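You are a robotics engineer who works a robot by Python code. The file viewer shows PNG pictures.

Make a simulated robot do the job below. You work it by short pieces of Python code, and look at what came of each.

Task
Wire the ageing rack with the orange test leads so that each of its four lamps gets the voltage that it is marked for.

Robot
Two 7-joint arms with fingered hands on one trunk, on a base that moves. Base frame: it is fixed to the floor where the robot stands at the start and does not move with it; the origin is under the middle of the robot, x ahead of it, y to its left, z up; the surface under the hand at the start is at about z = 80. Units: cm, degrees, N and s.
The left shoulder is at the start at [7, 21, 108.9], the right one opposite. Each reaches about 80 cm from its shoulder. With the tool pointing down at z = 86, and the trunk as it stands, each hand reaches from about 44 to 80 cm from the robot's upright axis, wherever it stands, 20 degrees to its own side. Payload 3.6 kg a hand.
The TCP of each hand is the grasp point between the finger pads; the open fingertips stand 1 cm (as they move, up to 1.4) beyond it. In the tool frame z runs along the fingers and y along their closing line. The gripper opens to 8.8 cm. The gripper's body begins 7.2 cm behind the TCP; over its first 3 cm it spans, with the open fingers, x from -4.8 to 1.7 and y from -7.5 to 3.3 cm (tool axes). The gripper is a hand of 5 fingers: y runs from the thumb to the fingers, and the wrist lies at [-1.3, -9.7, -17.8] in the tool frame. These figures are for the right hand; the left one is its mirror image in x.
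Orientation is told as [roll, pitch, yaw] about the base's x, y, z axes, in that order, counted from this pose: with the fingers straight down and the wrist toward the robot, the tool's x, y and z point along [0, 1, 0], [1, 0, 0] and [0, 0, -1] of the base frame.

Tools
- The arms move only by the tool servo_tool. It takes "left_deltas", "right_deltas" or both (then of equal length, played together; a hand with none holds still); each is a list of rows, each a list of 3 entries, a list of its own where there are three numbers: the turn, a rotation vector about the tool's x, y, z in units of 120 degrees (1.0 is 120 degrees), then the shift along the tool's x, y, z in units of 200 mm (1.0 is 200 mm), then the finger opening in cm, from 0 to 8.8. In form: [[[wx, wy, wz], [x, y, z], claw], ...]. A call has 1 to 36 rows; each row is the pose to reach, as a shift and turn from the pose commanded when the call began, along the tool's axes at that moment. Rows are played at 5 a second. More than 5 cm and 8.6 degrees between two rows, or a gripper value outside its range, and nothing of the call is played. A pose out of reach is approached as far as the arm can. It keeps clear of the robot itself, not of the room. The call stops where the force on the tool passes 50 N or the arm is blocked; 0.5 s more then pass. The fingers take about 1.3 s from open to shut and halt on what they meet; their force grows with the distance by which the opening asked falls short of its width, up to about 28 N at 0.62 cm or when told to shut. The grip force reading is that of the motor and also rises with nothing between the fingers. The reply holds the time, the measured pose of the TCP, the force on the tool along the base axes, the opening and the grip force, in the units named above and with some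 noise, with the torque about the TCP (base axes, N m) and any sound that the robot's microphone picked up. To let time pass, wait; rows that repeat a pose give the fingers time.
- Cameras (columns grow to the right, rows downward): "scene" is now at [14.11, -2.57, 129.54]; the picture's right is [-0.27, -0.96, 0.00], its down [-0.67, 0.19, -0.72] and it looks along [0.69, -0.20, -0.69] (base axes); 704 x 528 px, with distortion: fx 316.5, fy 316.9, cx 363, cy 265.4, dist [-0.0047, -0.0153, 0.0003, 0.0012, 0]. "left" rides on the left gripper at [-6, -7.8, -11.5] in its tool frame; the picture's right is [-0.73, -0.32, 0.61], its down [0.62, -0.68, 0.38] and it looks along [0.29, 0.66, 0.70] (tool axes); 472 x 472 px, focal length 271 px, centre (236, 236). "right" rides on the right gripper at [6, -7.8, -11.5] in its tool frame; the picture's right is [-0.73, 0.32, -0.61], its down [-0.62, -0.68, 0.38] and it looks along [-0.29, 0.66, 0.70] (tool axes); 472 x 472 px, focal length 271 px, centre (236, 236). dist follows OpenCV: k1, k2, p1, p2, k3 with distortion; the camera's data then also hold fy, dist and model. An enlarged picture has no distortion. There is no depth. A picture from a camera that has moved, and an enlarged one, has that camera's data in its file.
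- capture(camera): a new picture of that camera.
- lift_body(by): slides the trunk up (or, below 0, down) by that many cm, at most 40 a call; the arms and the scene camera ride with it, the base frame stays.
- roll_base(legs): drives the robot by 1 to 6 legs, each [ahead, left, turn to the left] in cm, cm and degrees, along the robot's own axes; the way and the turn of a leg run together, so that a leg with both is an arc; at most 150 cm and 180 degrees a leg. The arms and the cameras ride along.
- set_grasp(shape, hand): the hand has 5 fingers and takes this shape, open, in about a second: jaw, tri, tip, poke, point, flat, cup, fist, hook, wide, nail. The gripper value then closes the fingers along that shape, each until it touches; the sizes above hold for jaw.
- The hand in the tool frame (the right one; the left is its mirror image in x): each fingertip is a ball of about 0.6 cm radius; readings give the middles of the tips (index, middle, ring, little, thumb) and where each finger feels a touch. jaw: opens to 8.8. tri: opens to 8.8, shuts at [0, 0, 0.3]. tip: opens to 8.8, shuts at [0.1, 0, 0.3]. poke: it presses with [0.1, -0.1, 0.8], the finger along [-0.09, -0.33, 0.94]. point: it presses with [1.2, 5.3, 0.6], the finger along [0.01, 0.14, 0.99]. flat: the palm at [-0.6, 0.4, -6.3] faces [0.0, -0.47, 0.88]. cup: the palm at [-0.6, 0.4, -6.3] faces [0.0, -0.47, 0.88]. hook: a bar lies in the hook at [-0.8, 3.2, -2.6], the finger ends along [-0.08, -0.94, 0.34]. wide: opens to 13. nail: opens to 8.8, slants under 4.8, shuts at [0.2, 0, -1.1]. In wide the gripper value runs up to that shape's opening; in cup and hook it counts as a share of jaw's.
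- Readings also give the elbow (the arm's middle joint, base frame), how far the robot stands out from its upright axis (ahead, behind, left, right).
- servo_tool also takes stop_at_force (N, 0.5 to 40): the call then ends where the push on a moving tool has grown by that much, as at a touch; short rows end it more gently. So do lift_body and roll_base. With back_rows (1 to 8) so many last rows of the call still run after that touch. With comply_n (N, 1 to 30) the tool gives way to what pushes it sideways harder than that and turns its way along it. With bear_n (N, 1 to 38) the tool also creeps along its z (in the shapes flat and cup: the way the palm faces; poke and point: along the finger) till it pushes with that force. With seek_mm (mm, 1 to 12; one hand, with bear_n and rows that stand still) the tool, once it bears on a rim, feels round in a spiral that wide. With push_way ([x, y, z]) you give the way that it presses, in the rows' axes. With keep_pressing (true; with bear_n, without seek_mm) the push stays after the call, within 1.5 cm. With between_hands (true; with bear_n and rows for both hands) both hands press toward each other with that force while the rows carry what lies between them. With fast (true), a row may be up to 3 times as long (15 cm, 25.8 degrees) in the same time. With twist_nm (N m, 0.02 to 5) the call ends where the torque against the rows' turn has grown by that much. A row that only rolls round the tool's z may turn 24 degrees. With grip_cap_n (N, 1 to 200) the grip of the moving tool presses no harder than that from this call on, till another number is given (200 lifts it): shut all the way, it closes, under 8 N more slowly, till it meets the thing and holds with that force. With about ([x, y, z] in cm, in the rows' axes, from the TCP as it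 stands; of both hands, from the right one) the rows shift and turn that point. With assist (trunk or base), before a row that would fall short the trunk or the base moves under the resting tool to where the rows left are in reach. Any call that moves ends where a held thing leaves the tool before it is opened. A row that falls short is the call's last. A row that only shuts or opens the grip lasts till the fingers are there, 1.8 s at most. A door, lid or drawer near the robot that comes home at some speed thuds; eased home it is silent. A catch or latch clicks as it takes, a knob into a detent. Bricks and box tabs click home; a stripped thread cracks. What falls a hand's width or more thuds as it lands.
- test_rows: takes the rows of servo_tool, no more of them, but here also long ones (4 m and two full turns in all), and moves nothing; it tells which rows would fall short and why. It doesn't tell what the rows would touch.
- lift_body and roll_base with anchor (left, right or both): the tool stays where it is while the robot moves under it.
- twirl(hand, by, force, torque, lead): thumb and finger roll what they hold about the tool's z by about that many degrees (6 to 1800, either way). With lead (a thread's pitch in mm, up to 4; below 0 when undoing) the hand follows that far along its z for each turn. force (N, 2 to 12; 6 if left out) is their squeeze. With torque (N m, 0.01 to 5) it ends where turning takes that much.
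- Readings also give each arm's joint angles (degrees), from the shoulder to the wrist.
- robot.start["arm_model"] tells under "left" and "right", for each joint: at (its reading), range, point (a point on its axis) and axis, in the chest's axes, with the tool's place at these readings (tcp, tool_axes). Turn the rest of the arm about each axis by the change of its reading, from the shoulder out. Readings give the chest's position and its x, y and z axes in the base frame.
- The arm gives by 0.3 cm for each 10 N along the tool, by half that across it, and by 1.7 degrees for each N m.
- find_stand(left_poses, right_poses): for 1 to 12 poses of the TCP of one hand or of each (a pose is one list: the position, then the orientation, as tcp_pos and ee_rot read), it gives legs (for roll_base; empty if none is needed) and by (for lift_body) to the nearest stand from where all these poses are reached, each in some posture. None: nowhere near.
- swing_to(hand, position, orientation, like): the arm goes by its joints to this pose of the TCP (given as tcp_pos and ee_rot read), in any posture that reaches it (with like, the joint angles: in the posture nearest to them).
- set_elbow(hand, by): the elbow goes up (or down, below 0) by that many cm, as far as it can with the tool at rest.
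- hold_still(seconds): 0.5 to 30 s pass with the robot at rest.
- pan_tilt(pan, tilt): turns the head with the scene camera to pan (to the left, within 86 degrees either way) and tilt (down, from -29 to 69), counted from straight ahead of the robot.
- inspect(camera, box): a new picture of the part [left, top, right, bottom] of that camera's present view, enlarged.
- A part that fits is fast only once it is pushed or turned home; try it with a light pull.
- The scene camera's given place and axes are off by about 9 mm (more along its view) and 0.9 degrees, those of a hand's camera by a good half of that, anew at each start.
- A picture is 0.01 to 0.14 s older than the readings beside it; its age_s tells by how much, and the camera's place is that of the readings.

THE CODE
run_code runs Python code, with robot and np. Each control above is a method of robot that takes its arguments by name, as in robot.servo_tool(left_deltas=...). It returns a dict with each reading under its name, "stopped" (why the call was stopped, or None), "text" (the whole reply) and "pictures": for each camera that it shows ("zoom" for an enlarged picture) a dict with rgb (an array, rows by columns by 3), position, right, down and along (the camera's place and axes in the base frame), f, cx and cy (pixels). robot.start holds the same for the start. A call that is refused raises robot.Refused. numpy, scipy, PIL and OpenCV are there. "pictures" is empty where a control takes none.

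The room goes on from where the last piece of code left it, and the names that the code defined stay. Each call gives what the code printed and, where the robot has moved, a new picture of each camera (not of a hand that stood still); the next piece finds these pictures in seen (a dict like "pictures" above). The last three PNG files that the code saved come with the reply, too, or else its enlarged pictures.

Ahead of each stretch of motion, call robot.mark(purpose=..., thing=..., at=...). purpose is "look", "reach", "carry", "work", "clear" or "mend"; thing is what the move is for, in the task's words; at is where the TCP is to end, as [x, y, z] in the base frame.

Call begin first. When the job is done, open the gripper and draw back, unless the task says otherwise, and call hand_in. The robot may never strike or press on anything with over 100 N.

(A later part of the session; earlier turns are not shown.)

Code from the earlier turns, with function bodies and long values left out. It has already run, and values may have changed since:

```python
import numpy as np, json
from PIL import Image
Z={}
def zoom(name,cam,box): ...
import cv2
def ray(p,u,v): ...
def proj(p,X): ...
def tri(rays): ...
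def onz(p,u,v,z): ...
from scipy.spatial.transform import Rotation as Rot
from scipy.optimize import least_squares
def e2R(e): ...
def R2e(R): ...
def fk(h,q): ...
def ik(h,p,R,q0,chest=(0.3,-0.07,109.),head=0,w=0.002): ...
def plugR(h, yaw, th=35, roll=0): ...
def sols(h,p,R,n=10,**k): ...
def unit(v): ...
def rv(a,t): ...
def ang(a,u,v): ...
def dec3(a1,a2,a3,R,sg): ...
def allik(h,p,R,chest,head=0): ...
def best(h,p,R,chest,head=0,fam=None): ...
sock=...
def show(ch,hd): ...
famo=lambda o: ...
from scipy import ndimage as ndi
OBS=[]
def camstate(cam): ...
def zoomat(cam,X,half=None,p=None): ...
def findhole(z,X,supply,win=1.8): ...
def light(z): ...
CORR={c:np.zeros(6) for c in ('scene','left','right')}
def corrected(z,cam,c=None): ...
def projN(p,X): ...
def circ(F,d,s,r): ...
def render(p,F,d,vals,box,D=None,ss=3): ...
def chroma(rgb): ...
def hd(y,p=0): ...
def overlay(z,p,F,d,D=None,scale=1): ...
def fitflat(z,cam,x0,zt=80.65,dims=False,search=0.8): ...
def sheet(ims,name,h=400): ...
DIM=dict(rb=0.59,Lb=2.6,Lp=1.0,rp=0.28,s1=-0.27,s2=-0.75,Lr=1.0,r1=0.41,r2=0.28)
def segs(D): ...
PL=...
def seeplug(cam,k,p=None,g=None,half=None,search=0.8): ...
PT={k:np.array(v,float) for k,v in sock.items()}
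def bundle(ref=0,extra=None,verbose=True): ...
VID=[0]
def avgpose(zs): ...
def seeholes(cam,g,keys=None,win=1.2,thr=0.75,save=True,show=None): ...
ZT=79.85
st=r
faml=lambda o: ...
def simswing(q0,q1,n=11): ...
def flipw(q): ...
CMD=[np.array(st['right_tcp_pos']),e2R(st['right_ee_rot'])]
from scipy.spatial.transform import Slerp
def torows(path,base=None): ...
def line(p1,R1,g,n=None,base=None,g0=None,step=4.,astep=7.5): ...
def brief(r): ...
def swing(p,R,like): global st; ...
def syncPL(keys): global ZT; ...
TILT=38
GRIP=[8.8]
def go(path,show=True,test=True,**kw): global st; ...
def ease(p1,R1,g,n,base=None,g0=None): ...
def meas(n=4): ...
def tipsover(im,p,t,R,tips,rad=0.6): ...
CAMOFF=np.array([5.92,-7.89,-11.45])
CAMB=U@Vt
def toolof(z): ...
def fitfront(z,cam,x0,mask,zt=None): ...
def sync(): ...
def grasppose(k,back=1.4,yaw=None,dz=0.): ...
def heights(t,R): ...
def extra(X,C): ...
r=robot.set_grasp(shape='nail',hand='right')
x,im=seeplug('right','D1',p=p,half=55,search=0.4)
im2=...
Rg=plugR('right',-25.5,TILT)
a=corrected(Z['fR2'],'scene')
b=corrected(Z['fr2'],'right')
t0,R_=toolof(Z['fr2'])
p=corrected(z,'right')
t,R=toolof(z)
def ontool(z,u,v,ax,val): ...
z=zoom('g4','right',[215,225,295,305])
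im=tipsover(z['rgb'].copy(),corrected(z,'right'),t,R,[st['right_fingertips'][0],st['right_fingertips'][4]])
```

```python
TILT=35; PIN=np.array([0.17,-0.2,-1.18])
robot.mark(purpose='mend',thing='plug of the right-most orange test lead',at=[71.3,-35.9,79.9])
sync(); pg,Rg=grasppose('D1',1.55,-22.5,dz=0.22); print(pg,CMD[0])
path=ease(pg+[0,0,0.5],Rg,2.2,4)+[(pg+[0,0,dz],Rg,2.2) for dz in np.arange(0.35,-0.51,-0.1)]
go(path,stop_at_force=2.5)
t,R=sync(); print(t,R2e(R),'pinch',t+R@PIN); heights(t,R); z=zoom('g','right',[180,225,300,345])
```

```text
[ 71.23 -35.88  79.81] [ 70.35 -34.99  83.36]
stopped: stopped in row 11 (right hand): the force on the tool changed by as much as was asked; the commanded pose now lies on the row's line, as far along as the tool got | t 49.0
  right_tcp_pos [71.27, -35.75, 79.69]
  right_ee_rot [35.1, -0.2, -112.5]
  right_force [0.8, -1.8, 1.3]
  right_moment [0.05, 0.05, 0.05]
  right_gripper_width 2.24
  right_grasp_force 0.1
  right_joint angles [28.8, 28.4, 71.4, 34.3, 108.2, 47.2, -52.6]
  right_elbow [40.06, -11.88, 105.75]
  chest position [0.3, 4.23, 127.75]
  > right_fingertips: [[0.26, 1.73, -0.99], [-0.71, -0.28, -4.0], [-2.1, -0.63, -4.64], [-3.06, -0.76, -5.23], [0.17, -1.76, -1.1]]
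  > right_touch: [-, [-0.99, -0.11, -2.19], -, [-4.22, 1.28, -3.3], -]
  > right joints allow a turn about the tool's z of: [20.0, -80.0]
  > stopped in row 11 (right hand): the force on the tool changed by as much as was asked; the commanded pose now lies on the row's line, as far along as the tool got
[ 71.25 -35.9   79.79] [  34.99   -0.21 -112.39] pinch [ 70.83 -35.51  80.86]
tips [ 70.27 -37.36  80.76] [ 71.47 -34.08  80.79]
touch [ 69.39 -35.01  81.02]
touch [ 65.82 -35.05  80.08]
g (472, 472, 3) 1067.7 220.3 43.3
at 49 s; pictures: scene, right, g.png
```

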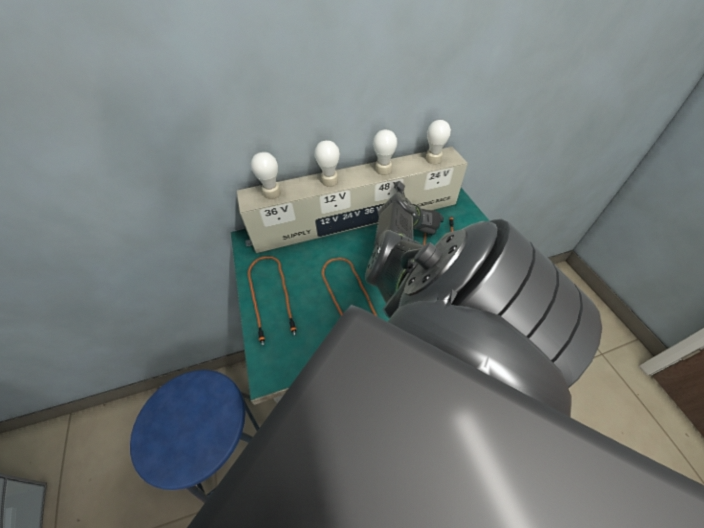

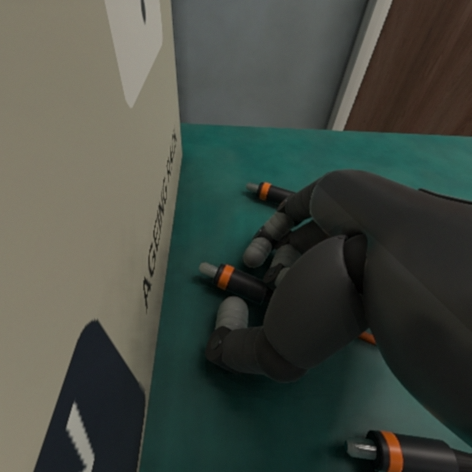

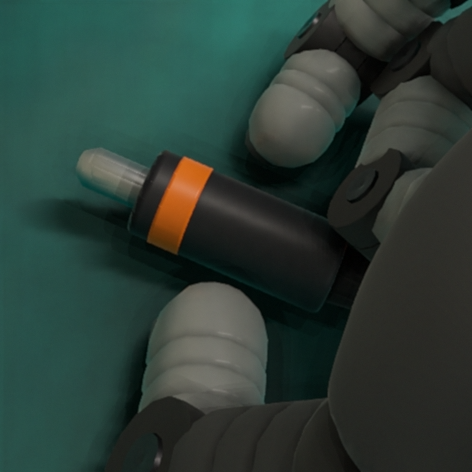

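```python
t,R=sync()
go([(t,R,0.)]*4,test=False,grip_cap_n=8)
t,R=sync(); print(t); heights(t,R); z=zoom('g2','right',[180,225,300,345])
```

```text
stopped: None | t 51.9
  right_tcp_pos [71.22, -35.64, 79.7]
  right_ee_rot [35.0, -0.1, -112.6]
  right_force [-0.5, 0.4, -0.9]
  right_moment [0.01, 0.01, -0.01]
  right_gripper_width 0.59
  right_grasp_force 3.6
  right_joint angles [28.7, 28.0, 71.5, 35.1, 108.4, 47.3, -53.0]
  right_elbow [39.96, -11.52, 105.68]
  chest position [0.35, 4.22, 127.75]
  > right_mean force: [-0.18, -0.36, 1.11]
  > right_fingertips: [[0.27, 0.85, -1.02], [-0.71, -0.19, -4.63], [-2.09, -0.48, -5.19], [-3.12, -0.56, -5.71], [0.2, -1.21, -1.24]]
  > right_touch: [[0.15, 0.41, -1.06], -, -, -, [0.07, -0.78, -1.09]]
  > right joints allow a turn about the tool's z of: [20.0, -80.0]
[ 71.28 -35.86  79.77]
tips [ 70.62 -36.5   80.76] [ 71.24 -34.52  80.89]
touch [ 70.68 -36.04  80.72]
touch [ 71.06 -34.91  80.69]
g2 (472, 472, 3) 1067.7 220.3 43.3
at 52 s; pictures: scene, right, g2.png
```

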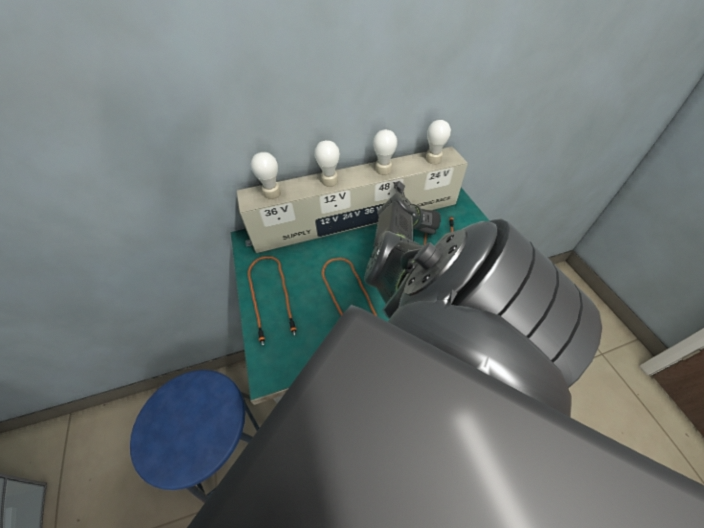

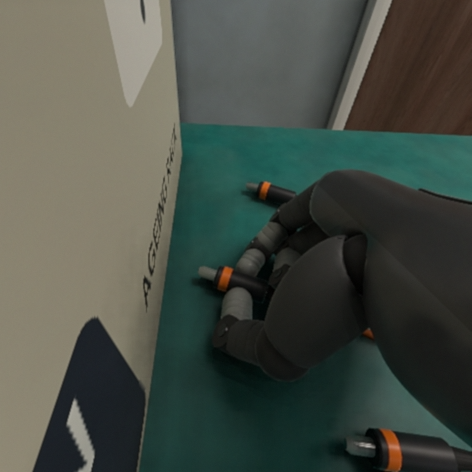

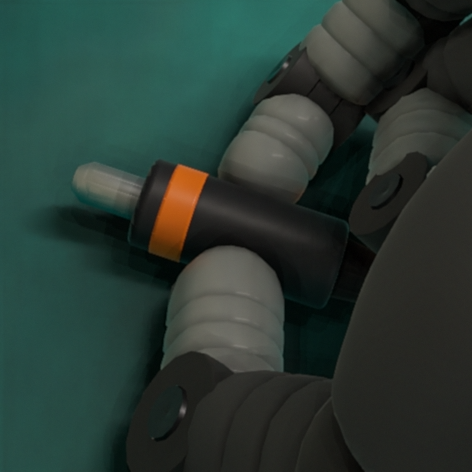

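```python
t,R=sync()
robot.mark(purpose='carry',thing='orange test lead for the 24 V lamp, to the 24 V supply socket',at=[72.5,-14.1,82.3])
go([(t+[-0.4*dz,0.1*dz,dz],R,0.) for dz in(0.2,0.7,1.5,2.3)],test=False)
t,R=sync(); heights(t,R); z=zoom('g3','right',[190,240,280,330])
```

```text
stopped: None | t 53.1
  right_tcp_pos [70.38, -35.5, 82.0]
  right_ee_rot [35.0, 0.0, -112.5]
  right_force [0.6, 0.6, 0.2]
  right_moment [0.0, 0.04, 0.0]
  right_gripper_width 0.55
  right_grasp_force 3.8
  right_joint angles [28.3, 21.8, 74.4, 49.8, 112.9, 49.6, -64.2]
  right_elbow [38.44, -9.31, 104.21]
  chest position [0.32, 4.25, 127.75]
  > right_fingertips: [[0.36, 0.71, -0.94], [-0.71, -0.19, -4.63], [-2.09, -0.48, -5.19], [-3.12, -0.56, -5.71], [0.17, -1.22, -1.2]]
  > right_touch: [[-0.08, 0.3, -0.45], -, -, -, [-0.07, -0.74, -0.58]]
  > right joints allow a turn about the tool's z of: [50.0, -180.0]
tips [ 69.75 -36.16  82.97] [ 70.2  -34.26  83.07]
touch [ 69.83 -35.75  82.31]
touch [ 70.17 -34.77  82.42]
g3 (472, 472, 3) 1423.6 241.2 -21.0
at 53 s; pictures: scene, right, g3.png
```

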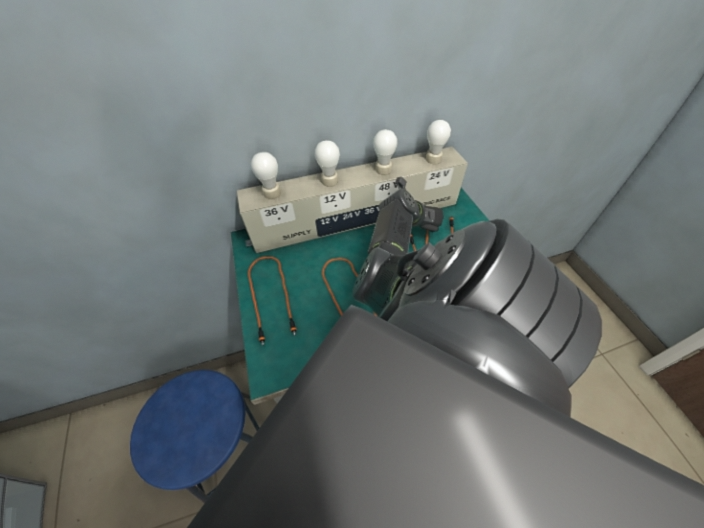

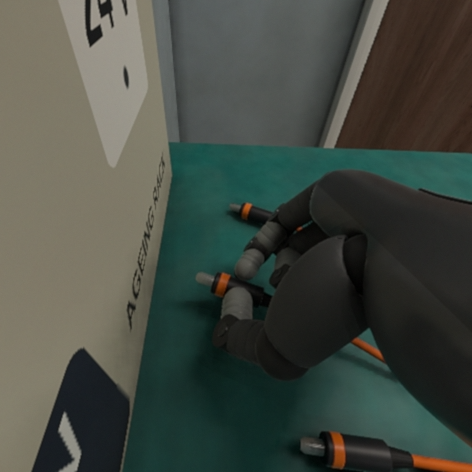

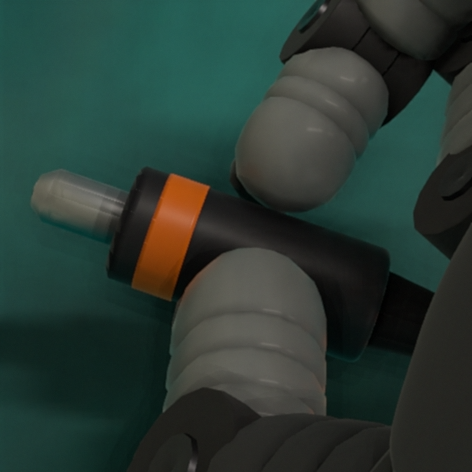

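```python
def dirtool(th,ya): th,ya=np.radians([th,ya]); return np.array([np.cos(th)*np.cos(ya),np.sin(ya),np.sin(th)*np.cos(ya)])
def fithand(z,x0,mask,ymid=None,D=None,ysd=0.04):
    # x = front-face centre in tool frame (3), tilt, yaw
    p=corrected(z,'right'); t,R=toolof(z); C=chroma(z['rgb']); H,W=C.shape
    x=np.array(x0,float); box=(0,0,W,H); stp=np.array([.02,.02,.02,1,1])
    ring=np.percentile(C[mask],1.0)
    for sg in (8,3,1.2):
        cls=render(p,t+R@x[:3],R@dirtool(*x[3:]),[0,1,2,3],box,D,ss=1)
        near=(ndi.distance_transform_edt(cls==0)<(40 if sg>5 else 12))&mask
        if sg<5: near&=ndi.distance_transform_edt(cls!=3)>6
        bgm=(ndi.distance_transform_edt(cls==0)>6)&mask&(C>0.15)
        bg=cv2.GaussianBlur(np.where(bgm,C,0).astype(np.float32),(0,0),15)/(cv2.GaussianBlur(bgm.astype(np.float32),(0,0),15)+1e-6)
        Cb=cv2.GaussianBlur(C,(0,0),sg)
        def f(x):
            F=t+R@x[:3]; d=R@dirtool(*x[3:])
            a=render(p,F,d,[1,0,0,0.3],box,D,ss=2); o=render(p,F,d,[0,0,1,0],box,D,ss=2)
            e=(cv2.GaussianBlur((a*bg+o*ring).astype(np.float32),(0,0),np.hypot(sg,1))-Cb)[near]
            c=x[:3]-1.4*dirtool(*x[3:])
            return np.r_[e,0 if ymid is None else (c[1]-ymid)/ysd*1.5]
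        for it in range(5):
            e=f(x); J=np.stack([(f(x+np.eye(5)[i]*stp[i])-f(x-np.eye(5)[i]*stp[i]))/2 for i in range(5)],1); w=1/np.sqrt(1+(e/0.15)**2); w[-1]=1
            x-=np.clip(np.linalg.lstsq(J*w[:,None],e*w,rcond=None)[0],-10,10)*stp
    im=overlay(z,p,t+R@x[:3],R@dirtool(*x[3:]),D,scale=1.6)
    return x,im
def polymask(*polys):
    m=np.ones((472,472),np.uint8)
    for q in polys: cv2.fillPoly(m,[np.array(q,np.int32)],0)
    return m>0
m3=polymask([[160,472],[162,320],[185,270],[225,240],[275,240],[315,280],[335,330],[335,380],[385,420],[410,330],[435,280],[405,230],[410,150],[472,100],[472,472]],[[220,195],[232,120],[280,0],[472,0],[472,200],[340,215],[290,222],[250,210]])
for ym in (-0.22,None):
    x3,im3=fithand(Z['g3'],[1.1,-0.22,0.3,33,0],m3,ym); print(x3,'centre',x3[:3]-1.3*dirtool(*x3[3:]))
m2=polymask([[120,472],[158,340],[165,280],[195,245],[240,236],[275,260],[292,300],[295,370],[330,370],[345,260],[345,200],[375,120],[472,100],[472,472]],[[212,180],[220,140],[255,60],[320,0],[472,0],[472,150],[330,180],[305,212],[260,198]])
x2,im2=fithand(Z['g2'],[1.4,-0.2,-0.3,30,0],m2,-0.185); print(x2,'centre',x2[:3]-1.3*dirtool(*x2[3:]))
sheet([im2,im3],'fit.png',755)
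```

```text
[ 0.98 -0.24  0.4  29.06 -2.5 ] centre [-0.15 -0.18 -0.23]
[ 0.71  0.23  1.1  26.19 -4.41] centre [-0.45  0.33  0.52]
[ 1.16 -0.19 -0.13 36.02 -1.07] centre [ 0.11 -0.16 -0.89]
at 53 s; pictures: fit.png
```

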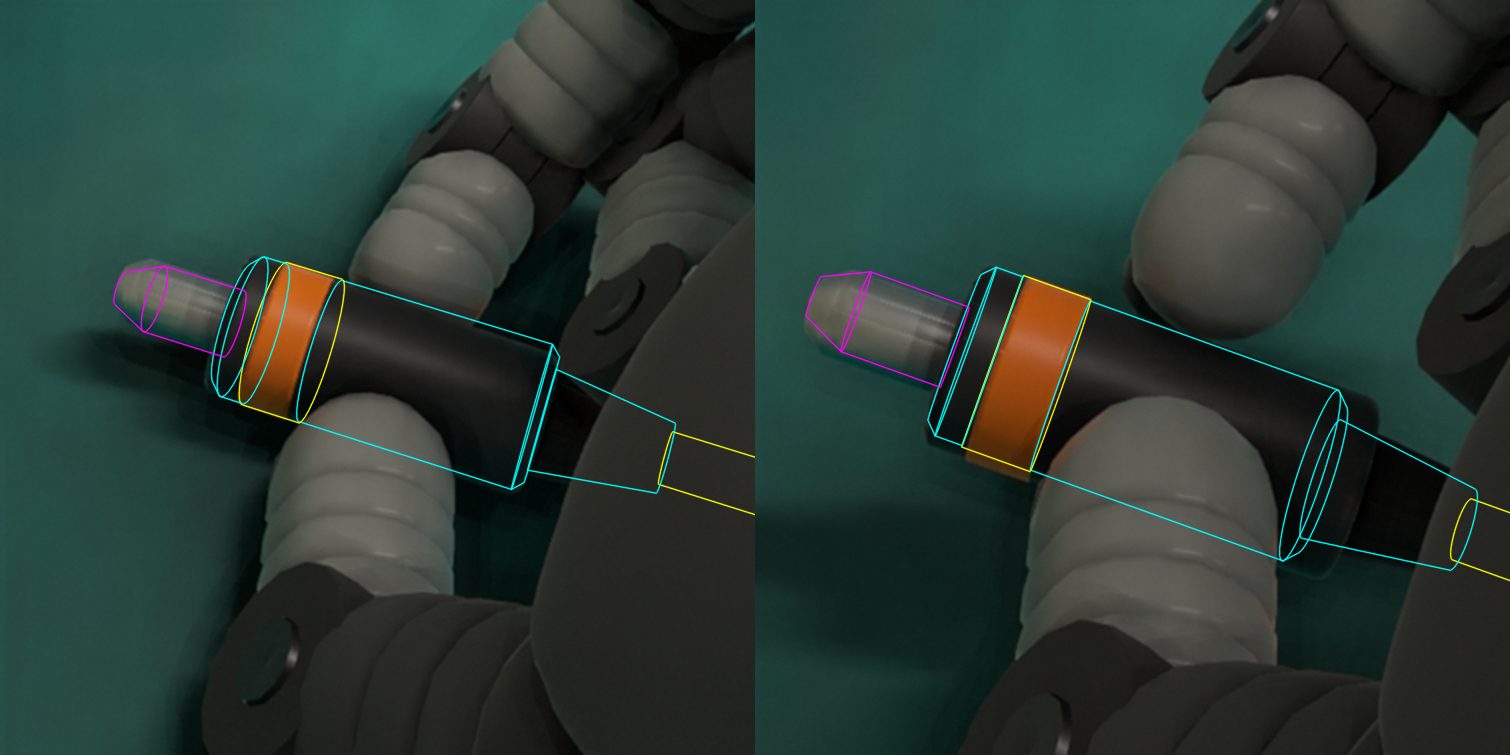

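```python
from scipy.interpolate import CubicSpline
def curve(pts,Rs,gs,step=2.5,astep=6.,n=None):
    # smooth path from CMD through the given points
    P=np.vstack([CMD[0]]+[np.array(p,float) for p in pts]); RR=Rot.from_matrix([CMD[1]]+list(Rs)); G=np.r_[GRIP[0],gs]
    dl=np.linalg.norm(np.diff(P,axis=0),axis=1); da=np.degrees((RR[:-1].inv()*RR[1:]).magnitude())
    u=np.r_[0,np.cumsum(np.maximum(np.maximum(dl/step,da/astep),0.3))]
    n=n or int(np.ceil(u[-1]*1.2))+1; s=np.arange(1,n+1)/n; s=(0.6*s+0.4*(3*s*s-2*s**3))*u[-1]; s[-1]=u[-1]
    from scipy.interpolate import PchipInterpolator
    cs=PchipInterpolator(u,P); sl=Slerp(u,RR)
    return [(cs(a),sl(a).as_matrix(),float(np.interp(a,u,G))) for a in s]
HF=np.array([0.77,-0.21,0.21])
t,R=sync(); R1=plugR('right',0,31,5)
goal=PT['S24']+[-2.8,0,0.1]-R1@HF; print(goal)
path=curve([[69.3,-32,83.3],[69.5,-20,83.4],goal],[plugR('right',-14,33),plugR('right',0,31,3),R1],[0,0,0],step=2.0)
print(len(path)); go(path)
t,R=sync(); heights(t,R); z=zoom('g3','right',[190,240,280,330])
```

```text
[ 71.09 -14.25  83.13]
15
stopped: None | t 57.4
  right_tcp_pos [71.32, -14.17, 83.22]
  right_ee_rot [30.9, 4.8, -90.3]
  right_force [-0.6, -0.9, -0.6]
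  right_moment [0.02, 0.03, 0.01]
  right_gripper_width 0.54
  right_grasp_force 4.3
  right_joint angles [30.5, -1.7, 63.2, 75.1, 124.3, 54.8, -87.1]
  right_elbow [32.67, 1.98, 102.05]
  chest position [0.39, 4.3, 127.8]
  > right_fingertips: [[0.36, 0.71, -0.94], [-0.71, -0.19, -4.63], [-2.09, -0.48, -5.19], [-3.12, -0.56, -5.71], [0.1, -1.18, -1.19]]
  > right_touch: [[0.05, 0.3, -0.49], -, -, -, [-0.06, -0.8, -0.57]]
  > right joints allow a turn about the tool's z of: [230.0, -360.0]
tips [ 70.97 -15.04  84.13] [ 70.63 -13.16  84.37]
touch [ 70.94 -14.58  83.62]
touch [ 70.81 -13.49  83.73]
g3 (472, 472, 3) 1423.6 241.2 -21.0
at 57 s; pictures: scene, right, g3.png
```

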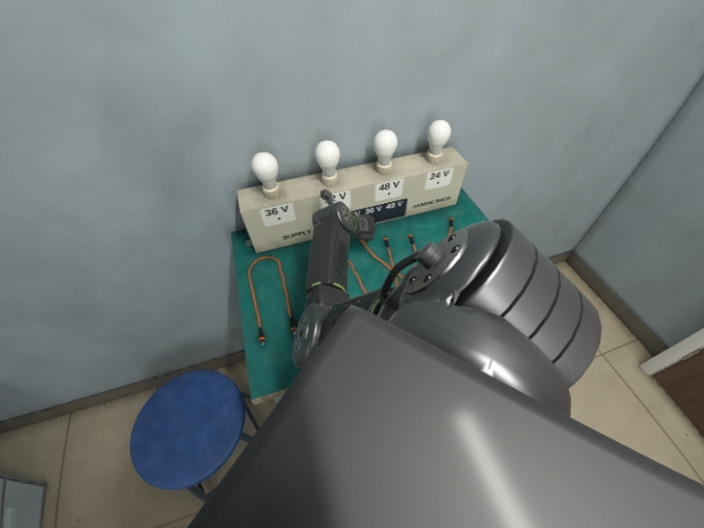

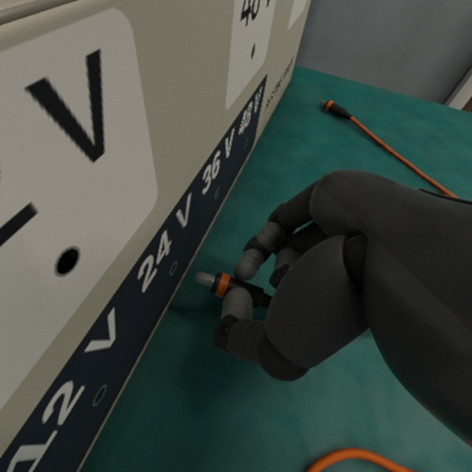

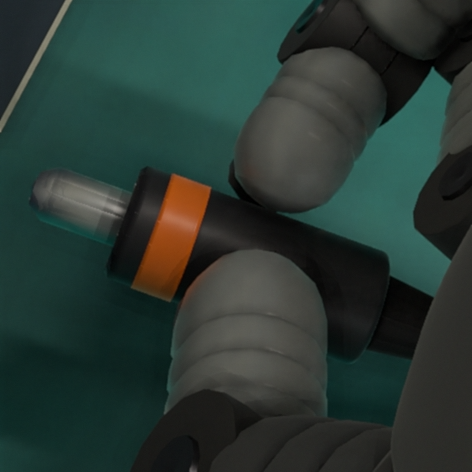

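```python
seeholes('right',1,keys=['L12','S12','S24','S36','S48','L48'],win=0.7,thr=0.6,show='holes.png')
bundle(ref=1,extra=extra)
z=Z['g3']; a=(255*(z['rgb']/255.)**0.6).astype(np.uint8)
Image.fromarray(a[140:400,10:450]).resize((1320,780),Image.BICUBIC).save('big.png')
```

```text
right L12 err cm [0.1  0.11] 0.97 
right S12 err cm [0.1  0.08] 0.78 
right S24 err cm [0.08 0.11] 0.8 
right S36 err cm [0.07 0.14] 0.82 
right S48 err cm [0.06 0.16] 0.84 
right L48 err cm [0.05 0.19] 0.98 
scene [ 0.11  0.34  0.73  0.11 -0.26 -0.73] +- [0.3  0.32 0.17 0.23 0.2  0.14]
left [-0.18 -0.33 -0.6   0.35  0.06 -0.34] +- [0.19 0.22 0.2  0.23 0.21 0.18]
right [ 0.08 -0.01  0.3   0.23 -0.34 -0.13] +- [0.1  0.09 0.1  0.11 0.12 0.11]
A1 [48.2  15.6  80.66] +- [0.12 0.1  0.08]
A2 [48.3   8.41 80.66] +- [0.11 0.09 0.08]
B1 [41.29 -3.74 80.66] +- [0.15 0.15 0.08]
B2 [ 41.83 -10.92  80.66] +- [0.14 0.16 0.08]
C1 [ 67.43 -21.6   80.66] +- [0.11 0.09 0.08]
C2 [ 66.33 -28.69  80.66] +- [0.08 0.07 0.08]
D1 [ 71.88 -36.67  80.67] +- [0.09 0.09 0.08]
D2 [ 68.72 -43.15  80.66] +- [0.1  0.11 0.08]
L12 [74.61 -9.7  90.58] +- [0.08 0.08 0.1 ]
L24 [ 74.83 -39.77  90.6 ] +- [0.09 0.1  0.09]
L36 [74.51  5.29 90.59] +- [0.1  0.08 0.1 ]
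L48 [ 74.72 -24.71  90.57] +- [0.08 0.09 0.1 ]
S12 [74.6  -7.63 83.27] +- [0.08 0.08 0.1 ]
S24 [ 74.65 -14.03  83.26] +- [0.08 0.08 0.1 ]
S36 [ 74.69 -20.43  83.26] +- [0.08 0.08 0.1 ]
S48 [ 74.74 -26.84  83.26] +- [0.08 0.09 0.1 ]
G [ 0.01  0.12 -0.01  0.    0.06 -0.05] rms 0.014 worst [('scene', 'A2', None, np.float64(0.04)), ('right', 'C2', None, np.float64(0.03)), ('left', 'A1', None, np.float64(0.03))]
at 57 s; pictures: holes.png, big.png
```

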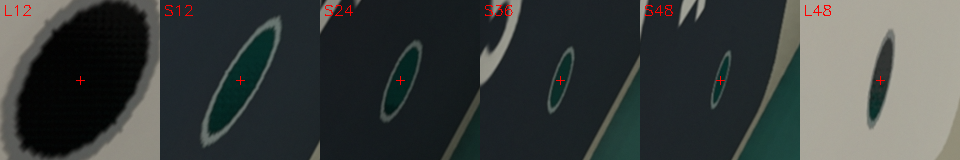

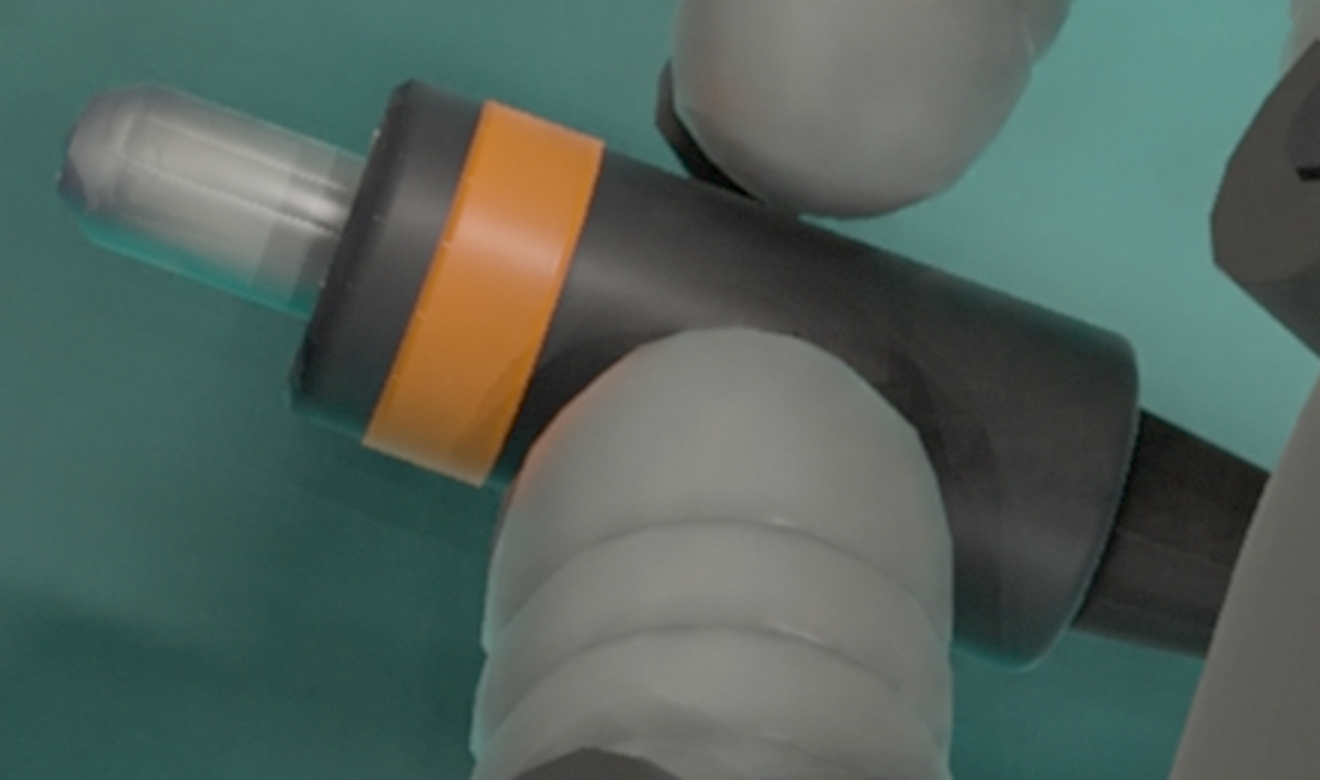

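```python
ED=dict(rr=0.61,rb=0.595,s1=-0.3,s2=-0.72,Lb=2.6)
def edgepts(p,F,d,E):
    v=p['position']-F; vp=v-(v@d)*d; L=np.linalg.norm(vp); a=vp/L; b=np.cross(d,a); P=[];T=[];K=[];S=[]
    def add(s,r,ph,tan,k,sg): P.append(F+s*d+r*(np.cos(ph)*a+np.sin(ph)*b));T.append(tan);K.append(k);S.append(sg)
    for s,sg in((E['s1'],1),(E['s2'],-1)):
        for ph in np.radians(np.linspace(-72,72,21)): add(s,E['rr'],ph,-np.sin(ph)*a+np.cos(ph)*b,0,sg*d)
    for sd in(1,-1):
        ph=sd*np.arccos(0.6/L)
        for f in np.linspace(.2,.8,6): add(E['s1']+f*(E['s2']-E['s1']),E['rr'],ph,d,0,sd*b)
        for s in np.linspace(-0.85,-2.4,14): add(s,E['rb'],ph,d,1,sd*b)
    P=np.array(P); uv=projN(p,P); t=unit(projN(p,P+0.01*np.array(T))-uv); n=np.c_[-t[:,1],t[:,0]]
    n*=np.sign(np.sum(n*(projN(p,P+0.01*np.array(S))-uv),1))[:,None]
    return uv,n,np.array(K)
def edgefit(z,par,x0,mask=None,prior=None,cam='right',draw=True):
    p=corrected(z,cam); a=cv2.GaussianBlur(z['rgb'].astype(np.float32),(0,0),0.8)
    org=np.clip(a[...,0]-np.maximum(a[...,2],a[...,1]*0.9),0,None); grn=a[...,1]-a[...,0]
    x=np.array(x0,float); H,W=org.shape
    for rng_ in (14,8,4,3):
        uv,n,K=edgepts(p,*par(x)); o=np.arange(-rng_,rng_+.01,0.25); q=uv[:,None,:]+o[None,:,None]*n[:,None,:]
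        pr=np.where(K[:,None]==0,-ndi.map_coordinates(org,[q[...,1],q[...,0]],order=1,mode='nearest'),ndi.map_coordinates(grn,[q[...,1],q[...,0]],order=1,mode='nearest'))
        g=ndi.gaussian_filter1d(pr,3,axis=1,order=1,mode='nearest')*4; j=g.argmax(1); gm=g.max(1); tgt=uv+o[j][:,None]*n
        ok=(gm>np.where(K==0,4,1.5))&(j>0)&(j<len(o)-1)&(tgt[:,0]>1)&(tgt[:,0]<W-2)&(tgt[:,1]>1)&(tgt[:,1]<H-2)
        if mask is not None: ok&=mask[np.clip(tgt[:,1].astype(int),0,H-1),np.clip(tgt[:,0].astype(int),0,W-1)]
        def f(x):
            u,nn,_=edgepts(p,*par(x)); e=(np.sum((u-tgt)*nn,1)/np.where(K==0,0.6,1.2))[ok]
            return np.r_[e,prior(x)] if prior else e
        s=least_squares(f,x,loss='soft_l1',diff_step=None); x=s.x
    sd=np.sqrt(np.diag(np.linalg.pinv(s.jac.T@s.jac)))
    F,d,E=par(x); im=overlay(z,p,F,d,scale=1.6)
    for u in tgt[ok]: cv2.circle(im,tuple(np.round((u+.5)*1.6-.5).astype(int)),2,(255,0,0),-1)
    return x,sd,im,ok.sum(),np.sqrt(np.mean(s.fun**2))
DIM.update(rb=0.595,s1=-0.3,s2=-0.72)
def parflat(x): return np.r_[x[:2],ZT],hd(x[2]),(ED if len(x)==3 else dict(ED,rr=x[3],rb=x[4],s2=x[5]))
syncPL(['C1','C2','D2'])
ims=[]
z=Z['g2']; t,R=toolof(z); F=t+R@np.array([1.16,-0.19,-0.13])
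x,sd,im,n,rms=edgefit(z,parflat,[F[0],F[1],-22,.61,.595,-.72],m2); print(x.round(3).tolist(),sd,n,rms); ims.append(im)
z=Z['g3']; t,R=toolof(z)
def parhand(t,R): return lambda x:(t+R@x[:3],R@dirtool(*x[3:5]),ED)
x,sd,im,n,rms=edgefit(z,parhand(t,R),[0.77,-0.21,0.21,29,-2],m3); print(x,sd,n,rms); ims.append(im)
x,sd,im,n,rms=edgefit(z,parhand(t,R),[0.77,-0.21,0.21,29,-2],m3,prior=lambda x:[((x[:3]-1.0*dirtool(*x[3:]))[1]+0.25)/0.02]); print(x,sd,n,rms)
sheet(ims,'fit.png',755)
```

```text
[72.222, -35.98, -21.743, 0.596, 0.551, -0.723] [0.   0.   0.33 0.   0.02 0.  ] 54 1.251120052162336
[ 1.4  -0.41  0.29 22.13 -6.13] [7971.5   923.64 3242.11   46.74   29.61] 10 0.23921252112397284
[ 4.64 -0.3   2.65 28.48 -2.9 ] [0.   0.02 0.   0.   0.  ] 0 4.53765802710393e-07
at 57 s; pictures: fit.png
```

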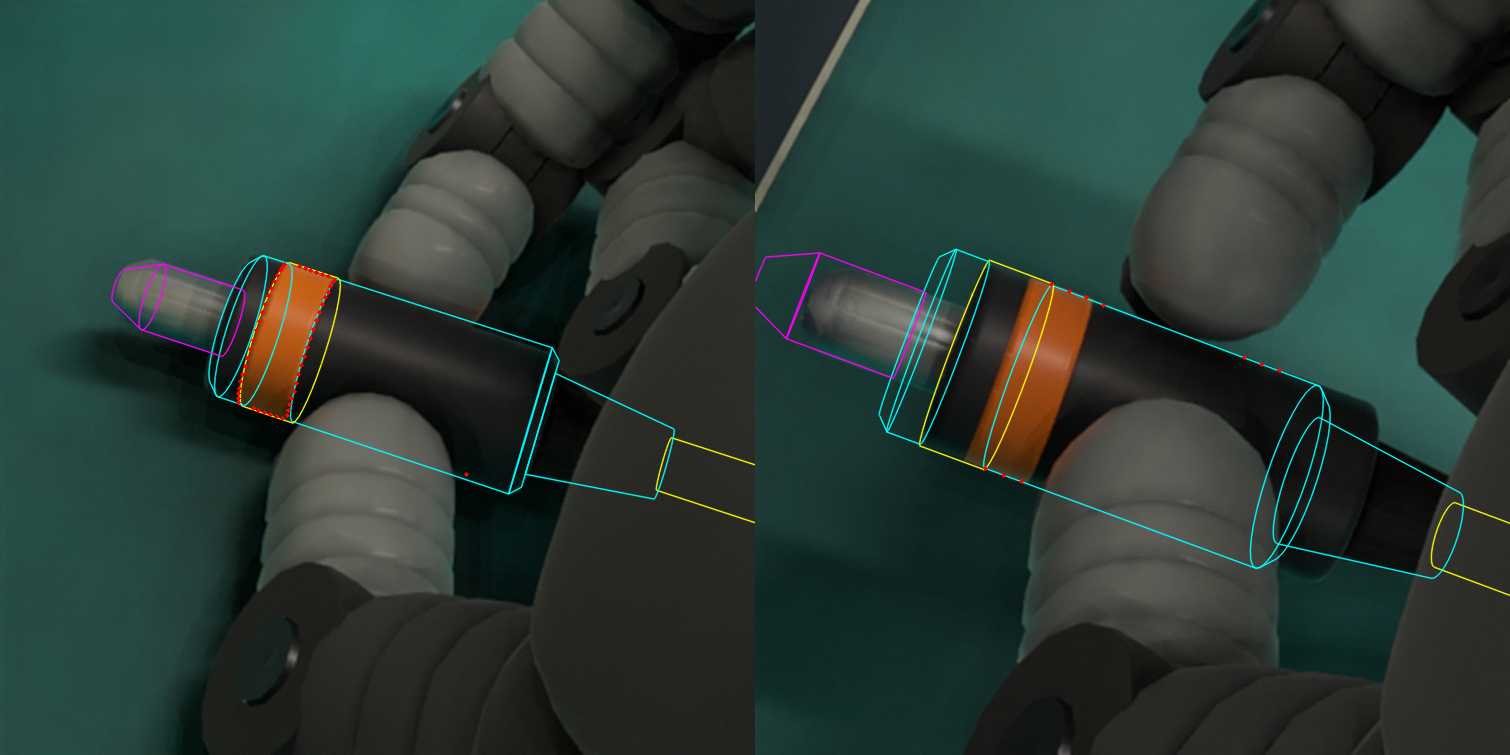

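```python
ED=dict(rr=0.6,rb=0.585,s1=-0.3,s2=-0.723,Lb=2.6); DIM.update(rb=0.585)
def ringblob(z,near):
    a=cv2.GaussianBlur(z['rgb'].astype(np.float32),(0,0),1); o=(a[...,0]-a[...,2])/(a[...,0]+a[...,2]+10)>0.42
    lab,n=ndi.label(o); c=np.array(ndi.center_of_mass(o,lab,range(1,n+1)))[:,::-1]; ar=ndi.sum(o,lab,range(1,n+1))
    i=np.argmin(np.linalg.norm(c-near,axis=1)+1e4*(ar<300)); return c[i]
def inhand(z,mask=None,ymid=None,th0=30,ysd=0.03,near=(190,220)):
    t,R=toolof(z); c=ringblob(z,near); X=ontool(z,c[0],c[1],1,-0.22 if ymid is None else ymid); F=X+0.51*dirtool(th0,0)
    pr=(lambda x:[((x[:3]-1.1*dirtool(*x[3:]))[1]-ymid)/ysd]) if ymid is not None else None
    x,sd,im,n,rms=edgefit(z,parhand(t,R),np.r_[F,th0,0],mask,prior=pr)
    print('F',x[:3],'tilt,yaw',x[3:],'sd',sd,'n',n,'rms %.2f'%rms,'tip',x[:3]+dirtool(*x[3:]))
    return x,im
xa,ima=inhand(Z['g3'],m3,near=(170,240)); xb,imb=inhand(Z['g3'],m3,-0.25,near=(170,240))
sheet([ima,imb],'fit.png',755)
```

```text
F [ 1.06 -0.25  0.4 ] tilt,yaw [24.36 -5.48] sd [0.01 0.02 0.03 0.4  0.24] n 58 rms 0.34 tip [ 1.96 -0.34  0.81]
F [ 1.06 -0.26  0.38] tilt,yaw [24.41 -5.44] sd [0.01 0.02 0.03 0.4  0.24] n 58 rms 0.53 tip [ 1.97 -0.35  0.79]
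at 57 s; pictures: fit.png
```

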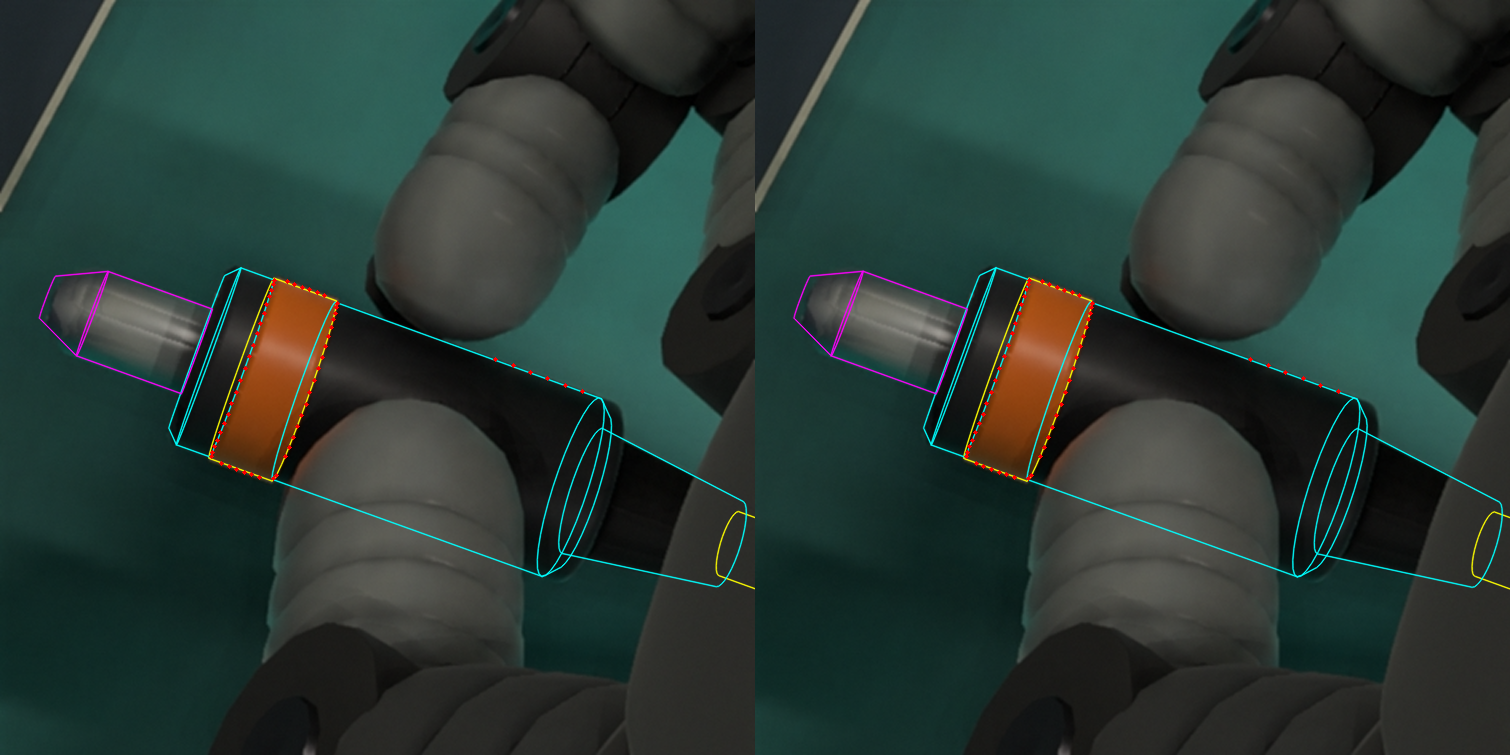

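```python
DIM.update(Lp=0.94,Lb=2.67)
NRM=unit([1,0.0075,0])
HX=xa.copy()
def tiptool(x=None): x=HX if x is None else x; return x[:3]+DIM['Lp']*dirtool(*x[3:])
def camgap(t,R):
    B=R@CAMB; c=t+R@(CAMOFF+CAMB@CORR['right'][:3]); pts=[c+B@np.array([a,b,d]) for a in(-1.15,1.15) for b in(-1.15,1.15) for d in(-2.4,-0.1)]
    return min((PT['S24']-q)@NRM for q in pts)
def aimview(k,name='fit.png',half=45,mask=None,ymid=None,refit=True):
    global HX
    t,R=sync(); p=corrected(camstate('right'),'right')
    z=zoomat('right',t+R@(HX[:3]),half=half,p=p); Z['aim']=z
    if refit:
        c=proj(corrected(z,'right'),t+R@(HX[:3]-0.5*dirtool(*HX[3:])))
        x,im=inhand(z,mask,ymid,th0=HX[3],near=c); HX=x
    else: im=overlay(z,corrected(z,'right'),t+R@HX[:3],R@dirtool(*HX[3:]),scale=1.6)
    zc=corrected(z,'right')
    for rr in(0.3,0.37): cv2.polylines(im,[np.round(((projN(zc,circ(PT[k],NRM,0,rr))+.5)*1.6-.5)*16).astype(np.int32)],True,(255,255,255),1,cv2.LINE_AA,4)
    raw=cv2.resize((255*(z['rgb']/255.)**0.7).astype(np.uint8),None,fx=1.6,fy=1.6,interpolation=cv2.INTER_CUBIC)
    sheet([raw,im],name,755); d=R@dirtool(*HX[3:])
    print('tip-hole',t+R@tiptool()-PT[k],'F-hole',t+R@HX[:3]-PT[k],'plug yaw,pitch',np.degrees([np.arctan2(d[1],d[0]),np.arcsin(d[2])]),'camgap %.2f'%camgap(t,R))
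t,R=sync(); print('tip-hole',t+R@tiptool()-PT['S24'],camgap(t,R))
R1=plugR('right',0.4,30,5); goal=PT['S24']-0.25*NRM-R1@tiptool(); print(goal,camgap(goal,R1))
robot.mark(purpose='carry',thing='plug into the 24 V supply socket',at=(goal+1.2*NRM).tolist())
go(ease(goal,R1,0,4),test=False)
aimview('S24')
```

```text
tip-hole [-1.45  0.09  0.28] 2.8153894081617272
[ 72.35 -14.36  82.96] 1.4648938186499183
stopped: None | t 58.6
  right_tcp_pos [72.51, -14.28, 83.0]
  right_ee_rot [30.3, 4.9, -89.7]
  right_force [0.2, -0.6, 0.0]
  right_moment [-0.01, -0.01, 0.03]
  right_gripper_width 0.54
  right_grasp_force 4.1
  right_joint angles [31.8, 0.7, 63.0, 70.9, 124.0, 54.5, -86.6]
  right_elbow [34.15, 1.84, 102.2]
  chest position [0.41, 4.3, 127.8]
  > right_fingertips: [[0.36, 0.71, -0.94], [-0.71, -0.19, -4.63], [-2.09, -0.48, -5.19], [-3.12, -0.56, -5.71], [0.1, -1.18, -1.19]]
  > right_touch: [[0.05, 0.32, -0.51], -, -, -, [-0.2, -0.83, -0.59]]
  > right joints allow a turn about the tool's z of: [230.0, -280.0]
F [ 1.07 -0.27  0.37] tilt,yaw [24.39 -5.49] sd [0.01 0.02 0.03 0.4  0.24] n 66 rms 0.50 tip [ 1.98 -0.36  0.78]
tip-hole [-0.13  0.1   0.09] F-hole [-1.06  0.02 -0.01] plug yaw,pitch [5.36 6.41] camgap 1.43
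at 59 s; pictures: scene, right, fit.png
```

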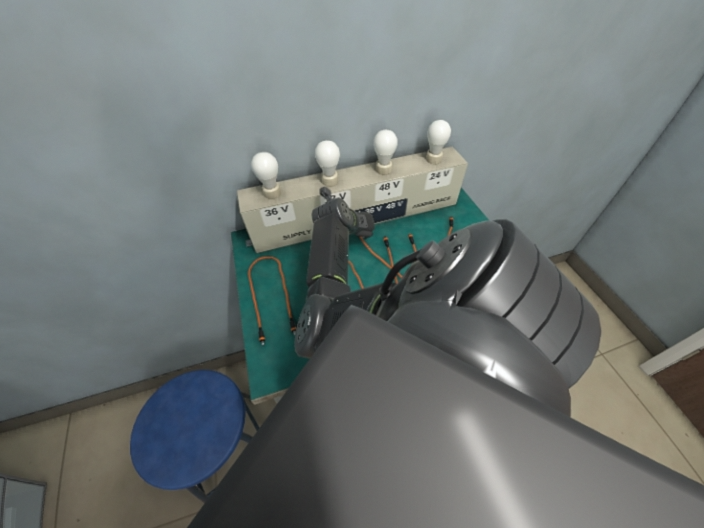

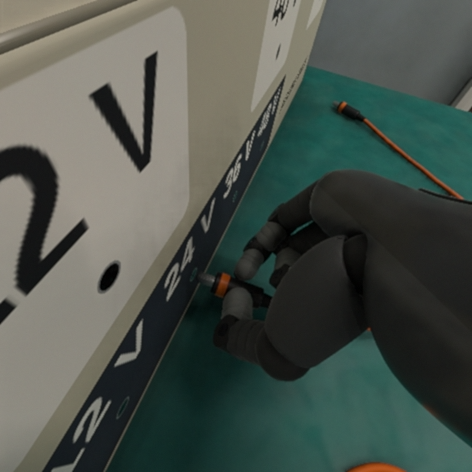

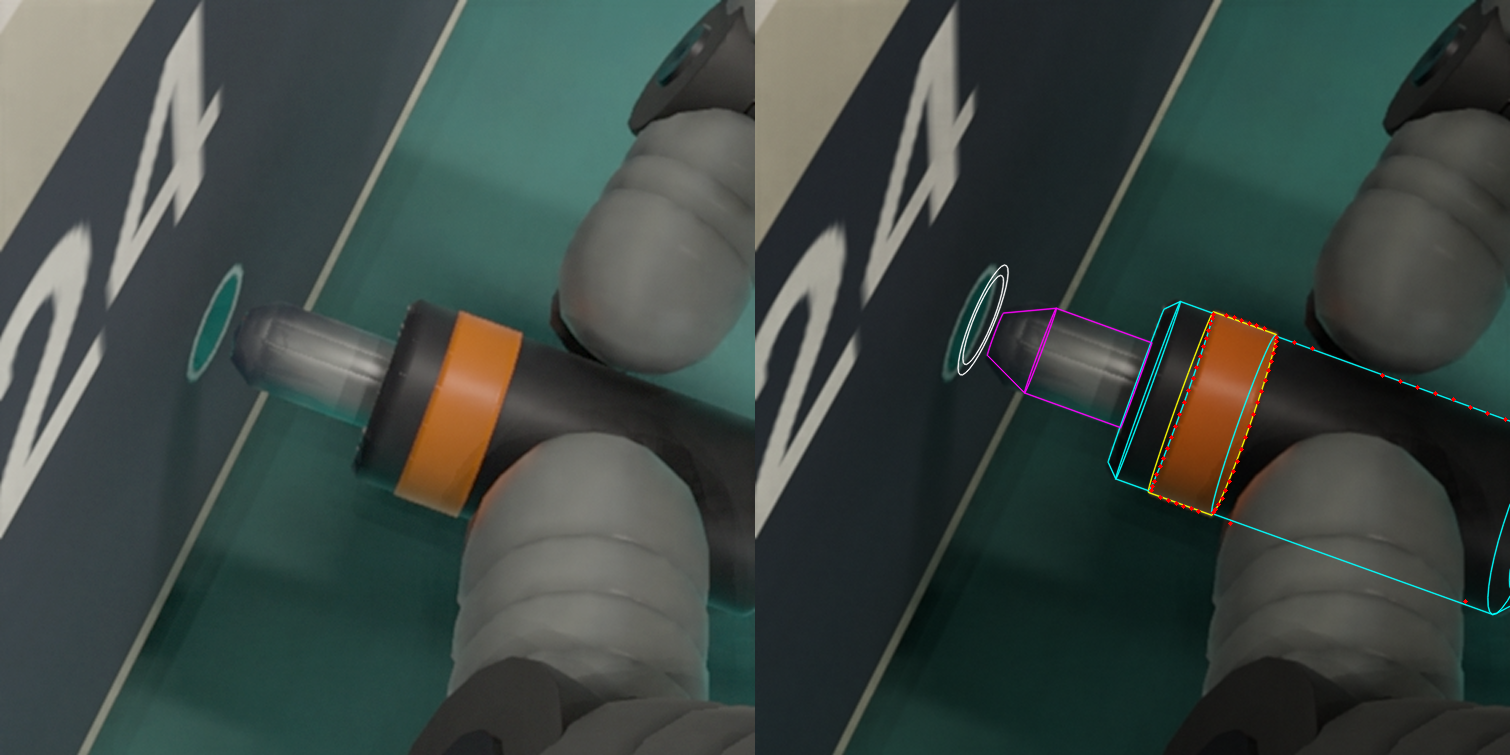

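```python
PLUGGED=set(); LOC=[None]
def localize(keys=None,verbose=True,save=True):
    p=camstate('right'); pc=corrected(p,'right'); got=[]; VID[0]+=1
    for k in keys or sock:
        if k in PLUGGED: continue
        z=zoomat('right',PT[k],p=pc)
        if z is None: continue
        uv,s=findhole(corrected(z,'right'),PT[k],k[0]=='S',0.35)
        if uv is not None and s>(0.7 if k[0]=='S' else 0.94): got.append((k,z,uv))
    t,R=toolof(p)
    def pose(x): return t+x[:3],Rot.from_rotvec(np.radians(x[3:])).as_matrix()@R
    def cam(z,x):
        a,b=pose(x); o=dict(z); o['position']=a+b@CAMOFF; o['right'],o['down'],o['along']=(b@CAMB).T; return corrected(o,'right')
    def f(x):
        e=[]
        for k,z,uv in got:
            c=cam(z,x); d=(PT[k]-c['position'])@c['along']; e+=list((proj(c,PT[k])-uv)*d/z['f']/(0.012+0.0006*d))
        return np.r_[e,x/[.07,.07,.07,.12,.12,.12]]
    s=least_squares(f,np.zeros(6),loss='soft_l1',f_scale=2)
    if save:
        for k,z,uv in got: OBS.append(dict(cam='right',k=k,z=light(z),uv=uv,g=1,v=VID[0]))
    if verbose: print('localize',[g[0] for g in got],s.x,'res',np.abs(f(s.x)[:-6]).max().round(1) if got else None)
    CMD[0],CMD[1]=pose(s.x); return CMD[0].copy(),CMD[1].copy()
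t,R=localize(); print(t+R@tiptool()-PT['S24'])
bundle(ref=1,extra=extra)
t,R=localize(save=False); print(t+R@tiptool()-PT['S24'])
```

```text
localize ['S24', 'S36', 'S48', 'L12', 'L48'] [-0.07 -0.04  0.01  0.02 -0.01  0.05] res 0.4
[-0.2   0.06  0.1 ]
scene [ 0.1   0.36  0.71  0.12 -0.25 -0.7 ] +- [0.29 0.32 0.16 0.22 0.2  0.13]
left [-0.2  -0.35 -0.61  0.36  0.07 -0.33] +- [0.19 0.22 0.2  0.23 0.2  0.17]
right [ 0.11 -0.02  0.3   0.21 -0.35 -0.11] +- [0.09 0.08 0.09 0.11 0.12 0.11]
A1 [48.21 15.62 80.66] +- [0.12 0.1  0.08]
A2 [48.3   8.42 80.66] +- [0.11 0.09 0.08]
B1 [41.28 -3.72 80.66] +- [0.15 0.15 0.08]
B2 [ 41.81 -10.9   80.66] +- [0.14 0.16 0.08]
C1 [ 67.42 -21.6   80.66] +- [0.11 0.09 0.08]
C2 [ 66.31 -28.69  80.66] +- [0.08 0.07 0.08]
D1 [ 71.85 -36.67  80.67] +- [0.08 0.09 0.08]
D2 [ 68.69 -43.15  80.66] +- [0.1  0.11 0.08]
L12 [74.62 -9.7  90.58] +- [0.08 0.08 0.1 ]
L24 [ 74.81 -39.78  90.6 ] +- [0.09 0.1  0.09]
L36 [74.53  5.29 90.58] +- [0.09 0.08 0.1 ]
L48 [ 74.71 -24.72  90.57] +- [0.08 0.08 0.09]
S12 [74.61 -7.63 83.26] +- [0.08 0.07 0.1 ]
S24 [ 74.65 -14.04  83.26] +- [0.07 0.08 0.1 ]
S36 [ 74.69 -20.44  83.26] +- [0.07 0.08 0.1 ]
S48 [ 74.73 -26.85  83.26] +- [0.07 0.08 0.1 ]
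G [ 0.02  0.1  -0.01  0.    0.06 -0.04] rms 0.013 worst [('scene', 'A2', None, np.float64(0.04)), ('right', 'C2', None, np.float64(0.03)), ('scene', 'A1', None, np.float64(0.03))]
localize ['S24', 'S36', 'S48', 'L12', 'L48'] [-0.04 -0.03  0.01  0.01 -0.    0.02] res 0.2
[-0.18  0.09  0.1 ]
at 59 s; pictures: 242_zoom.png, 243_zoom.png, 244_zoom.png
```

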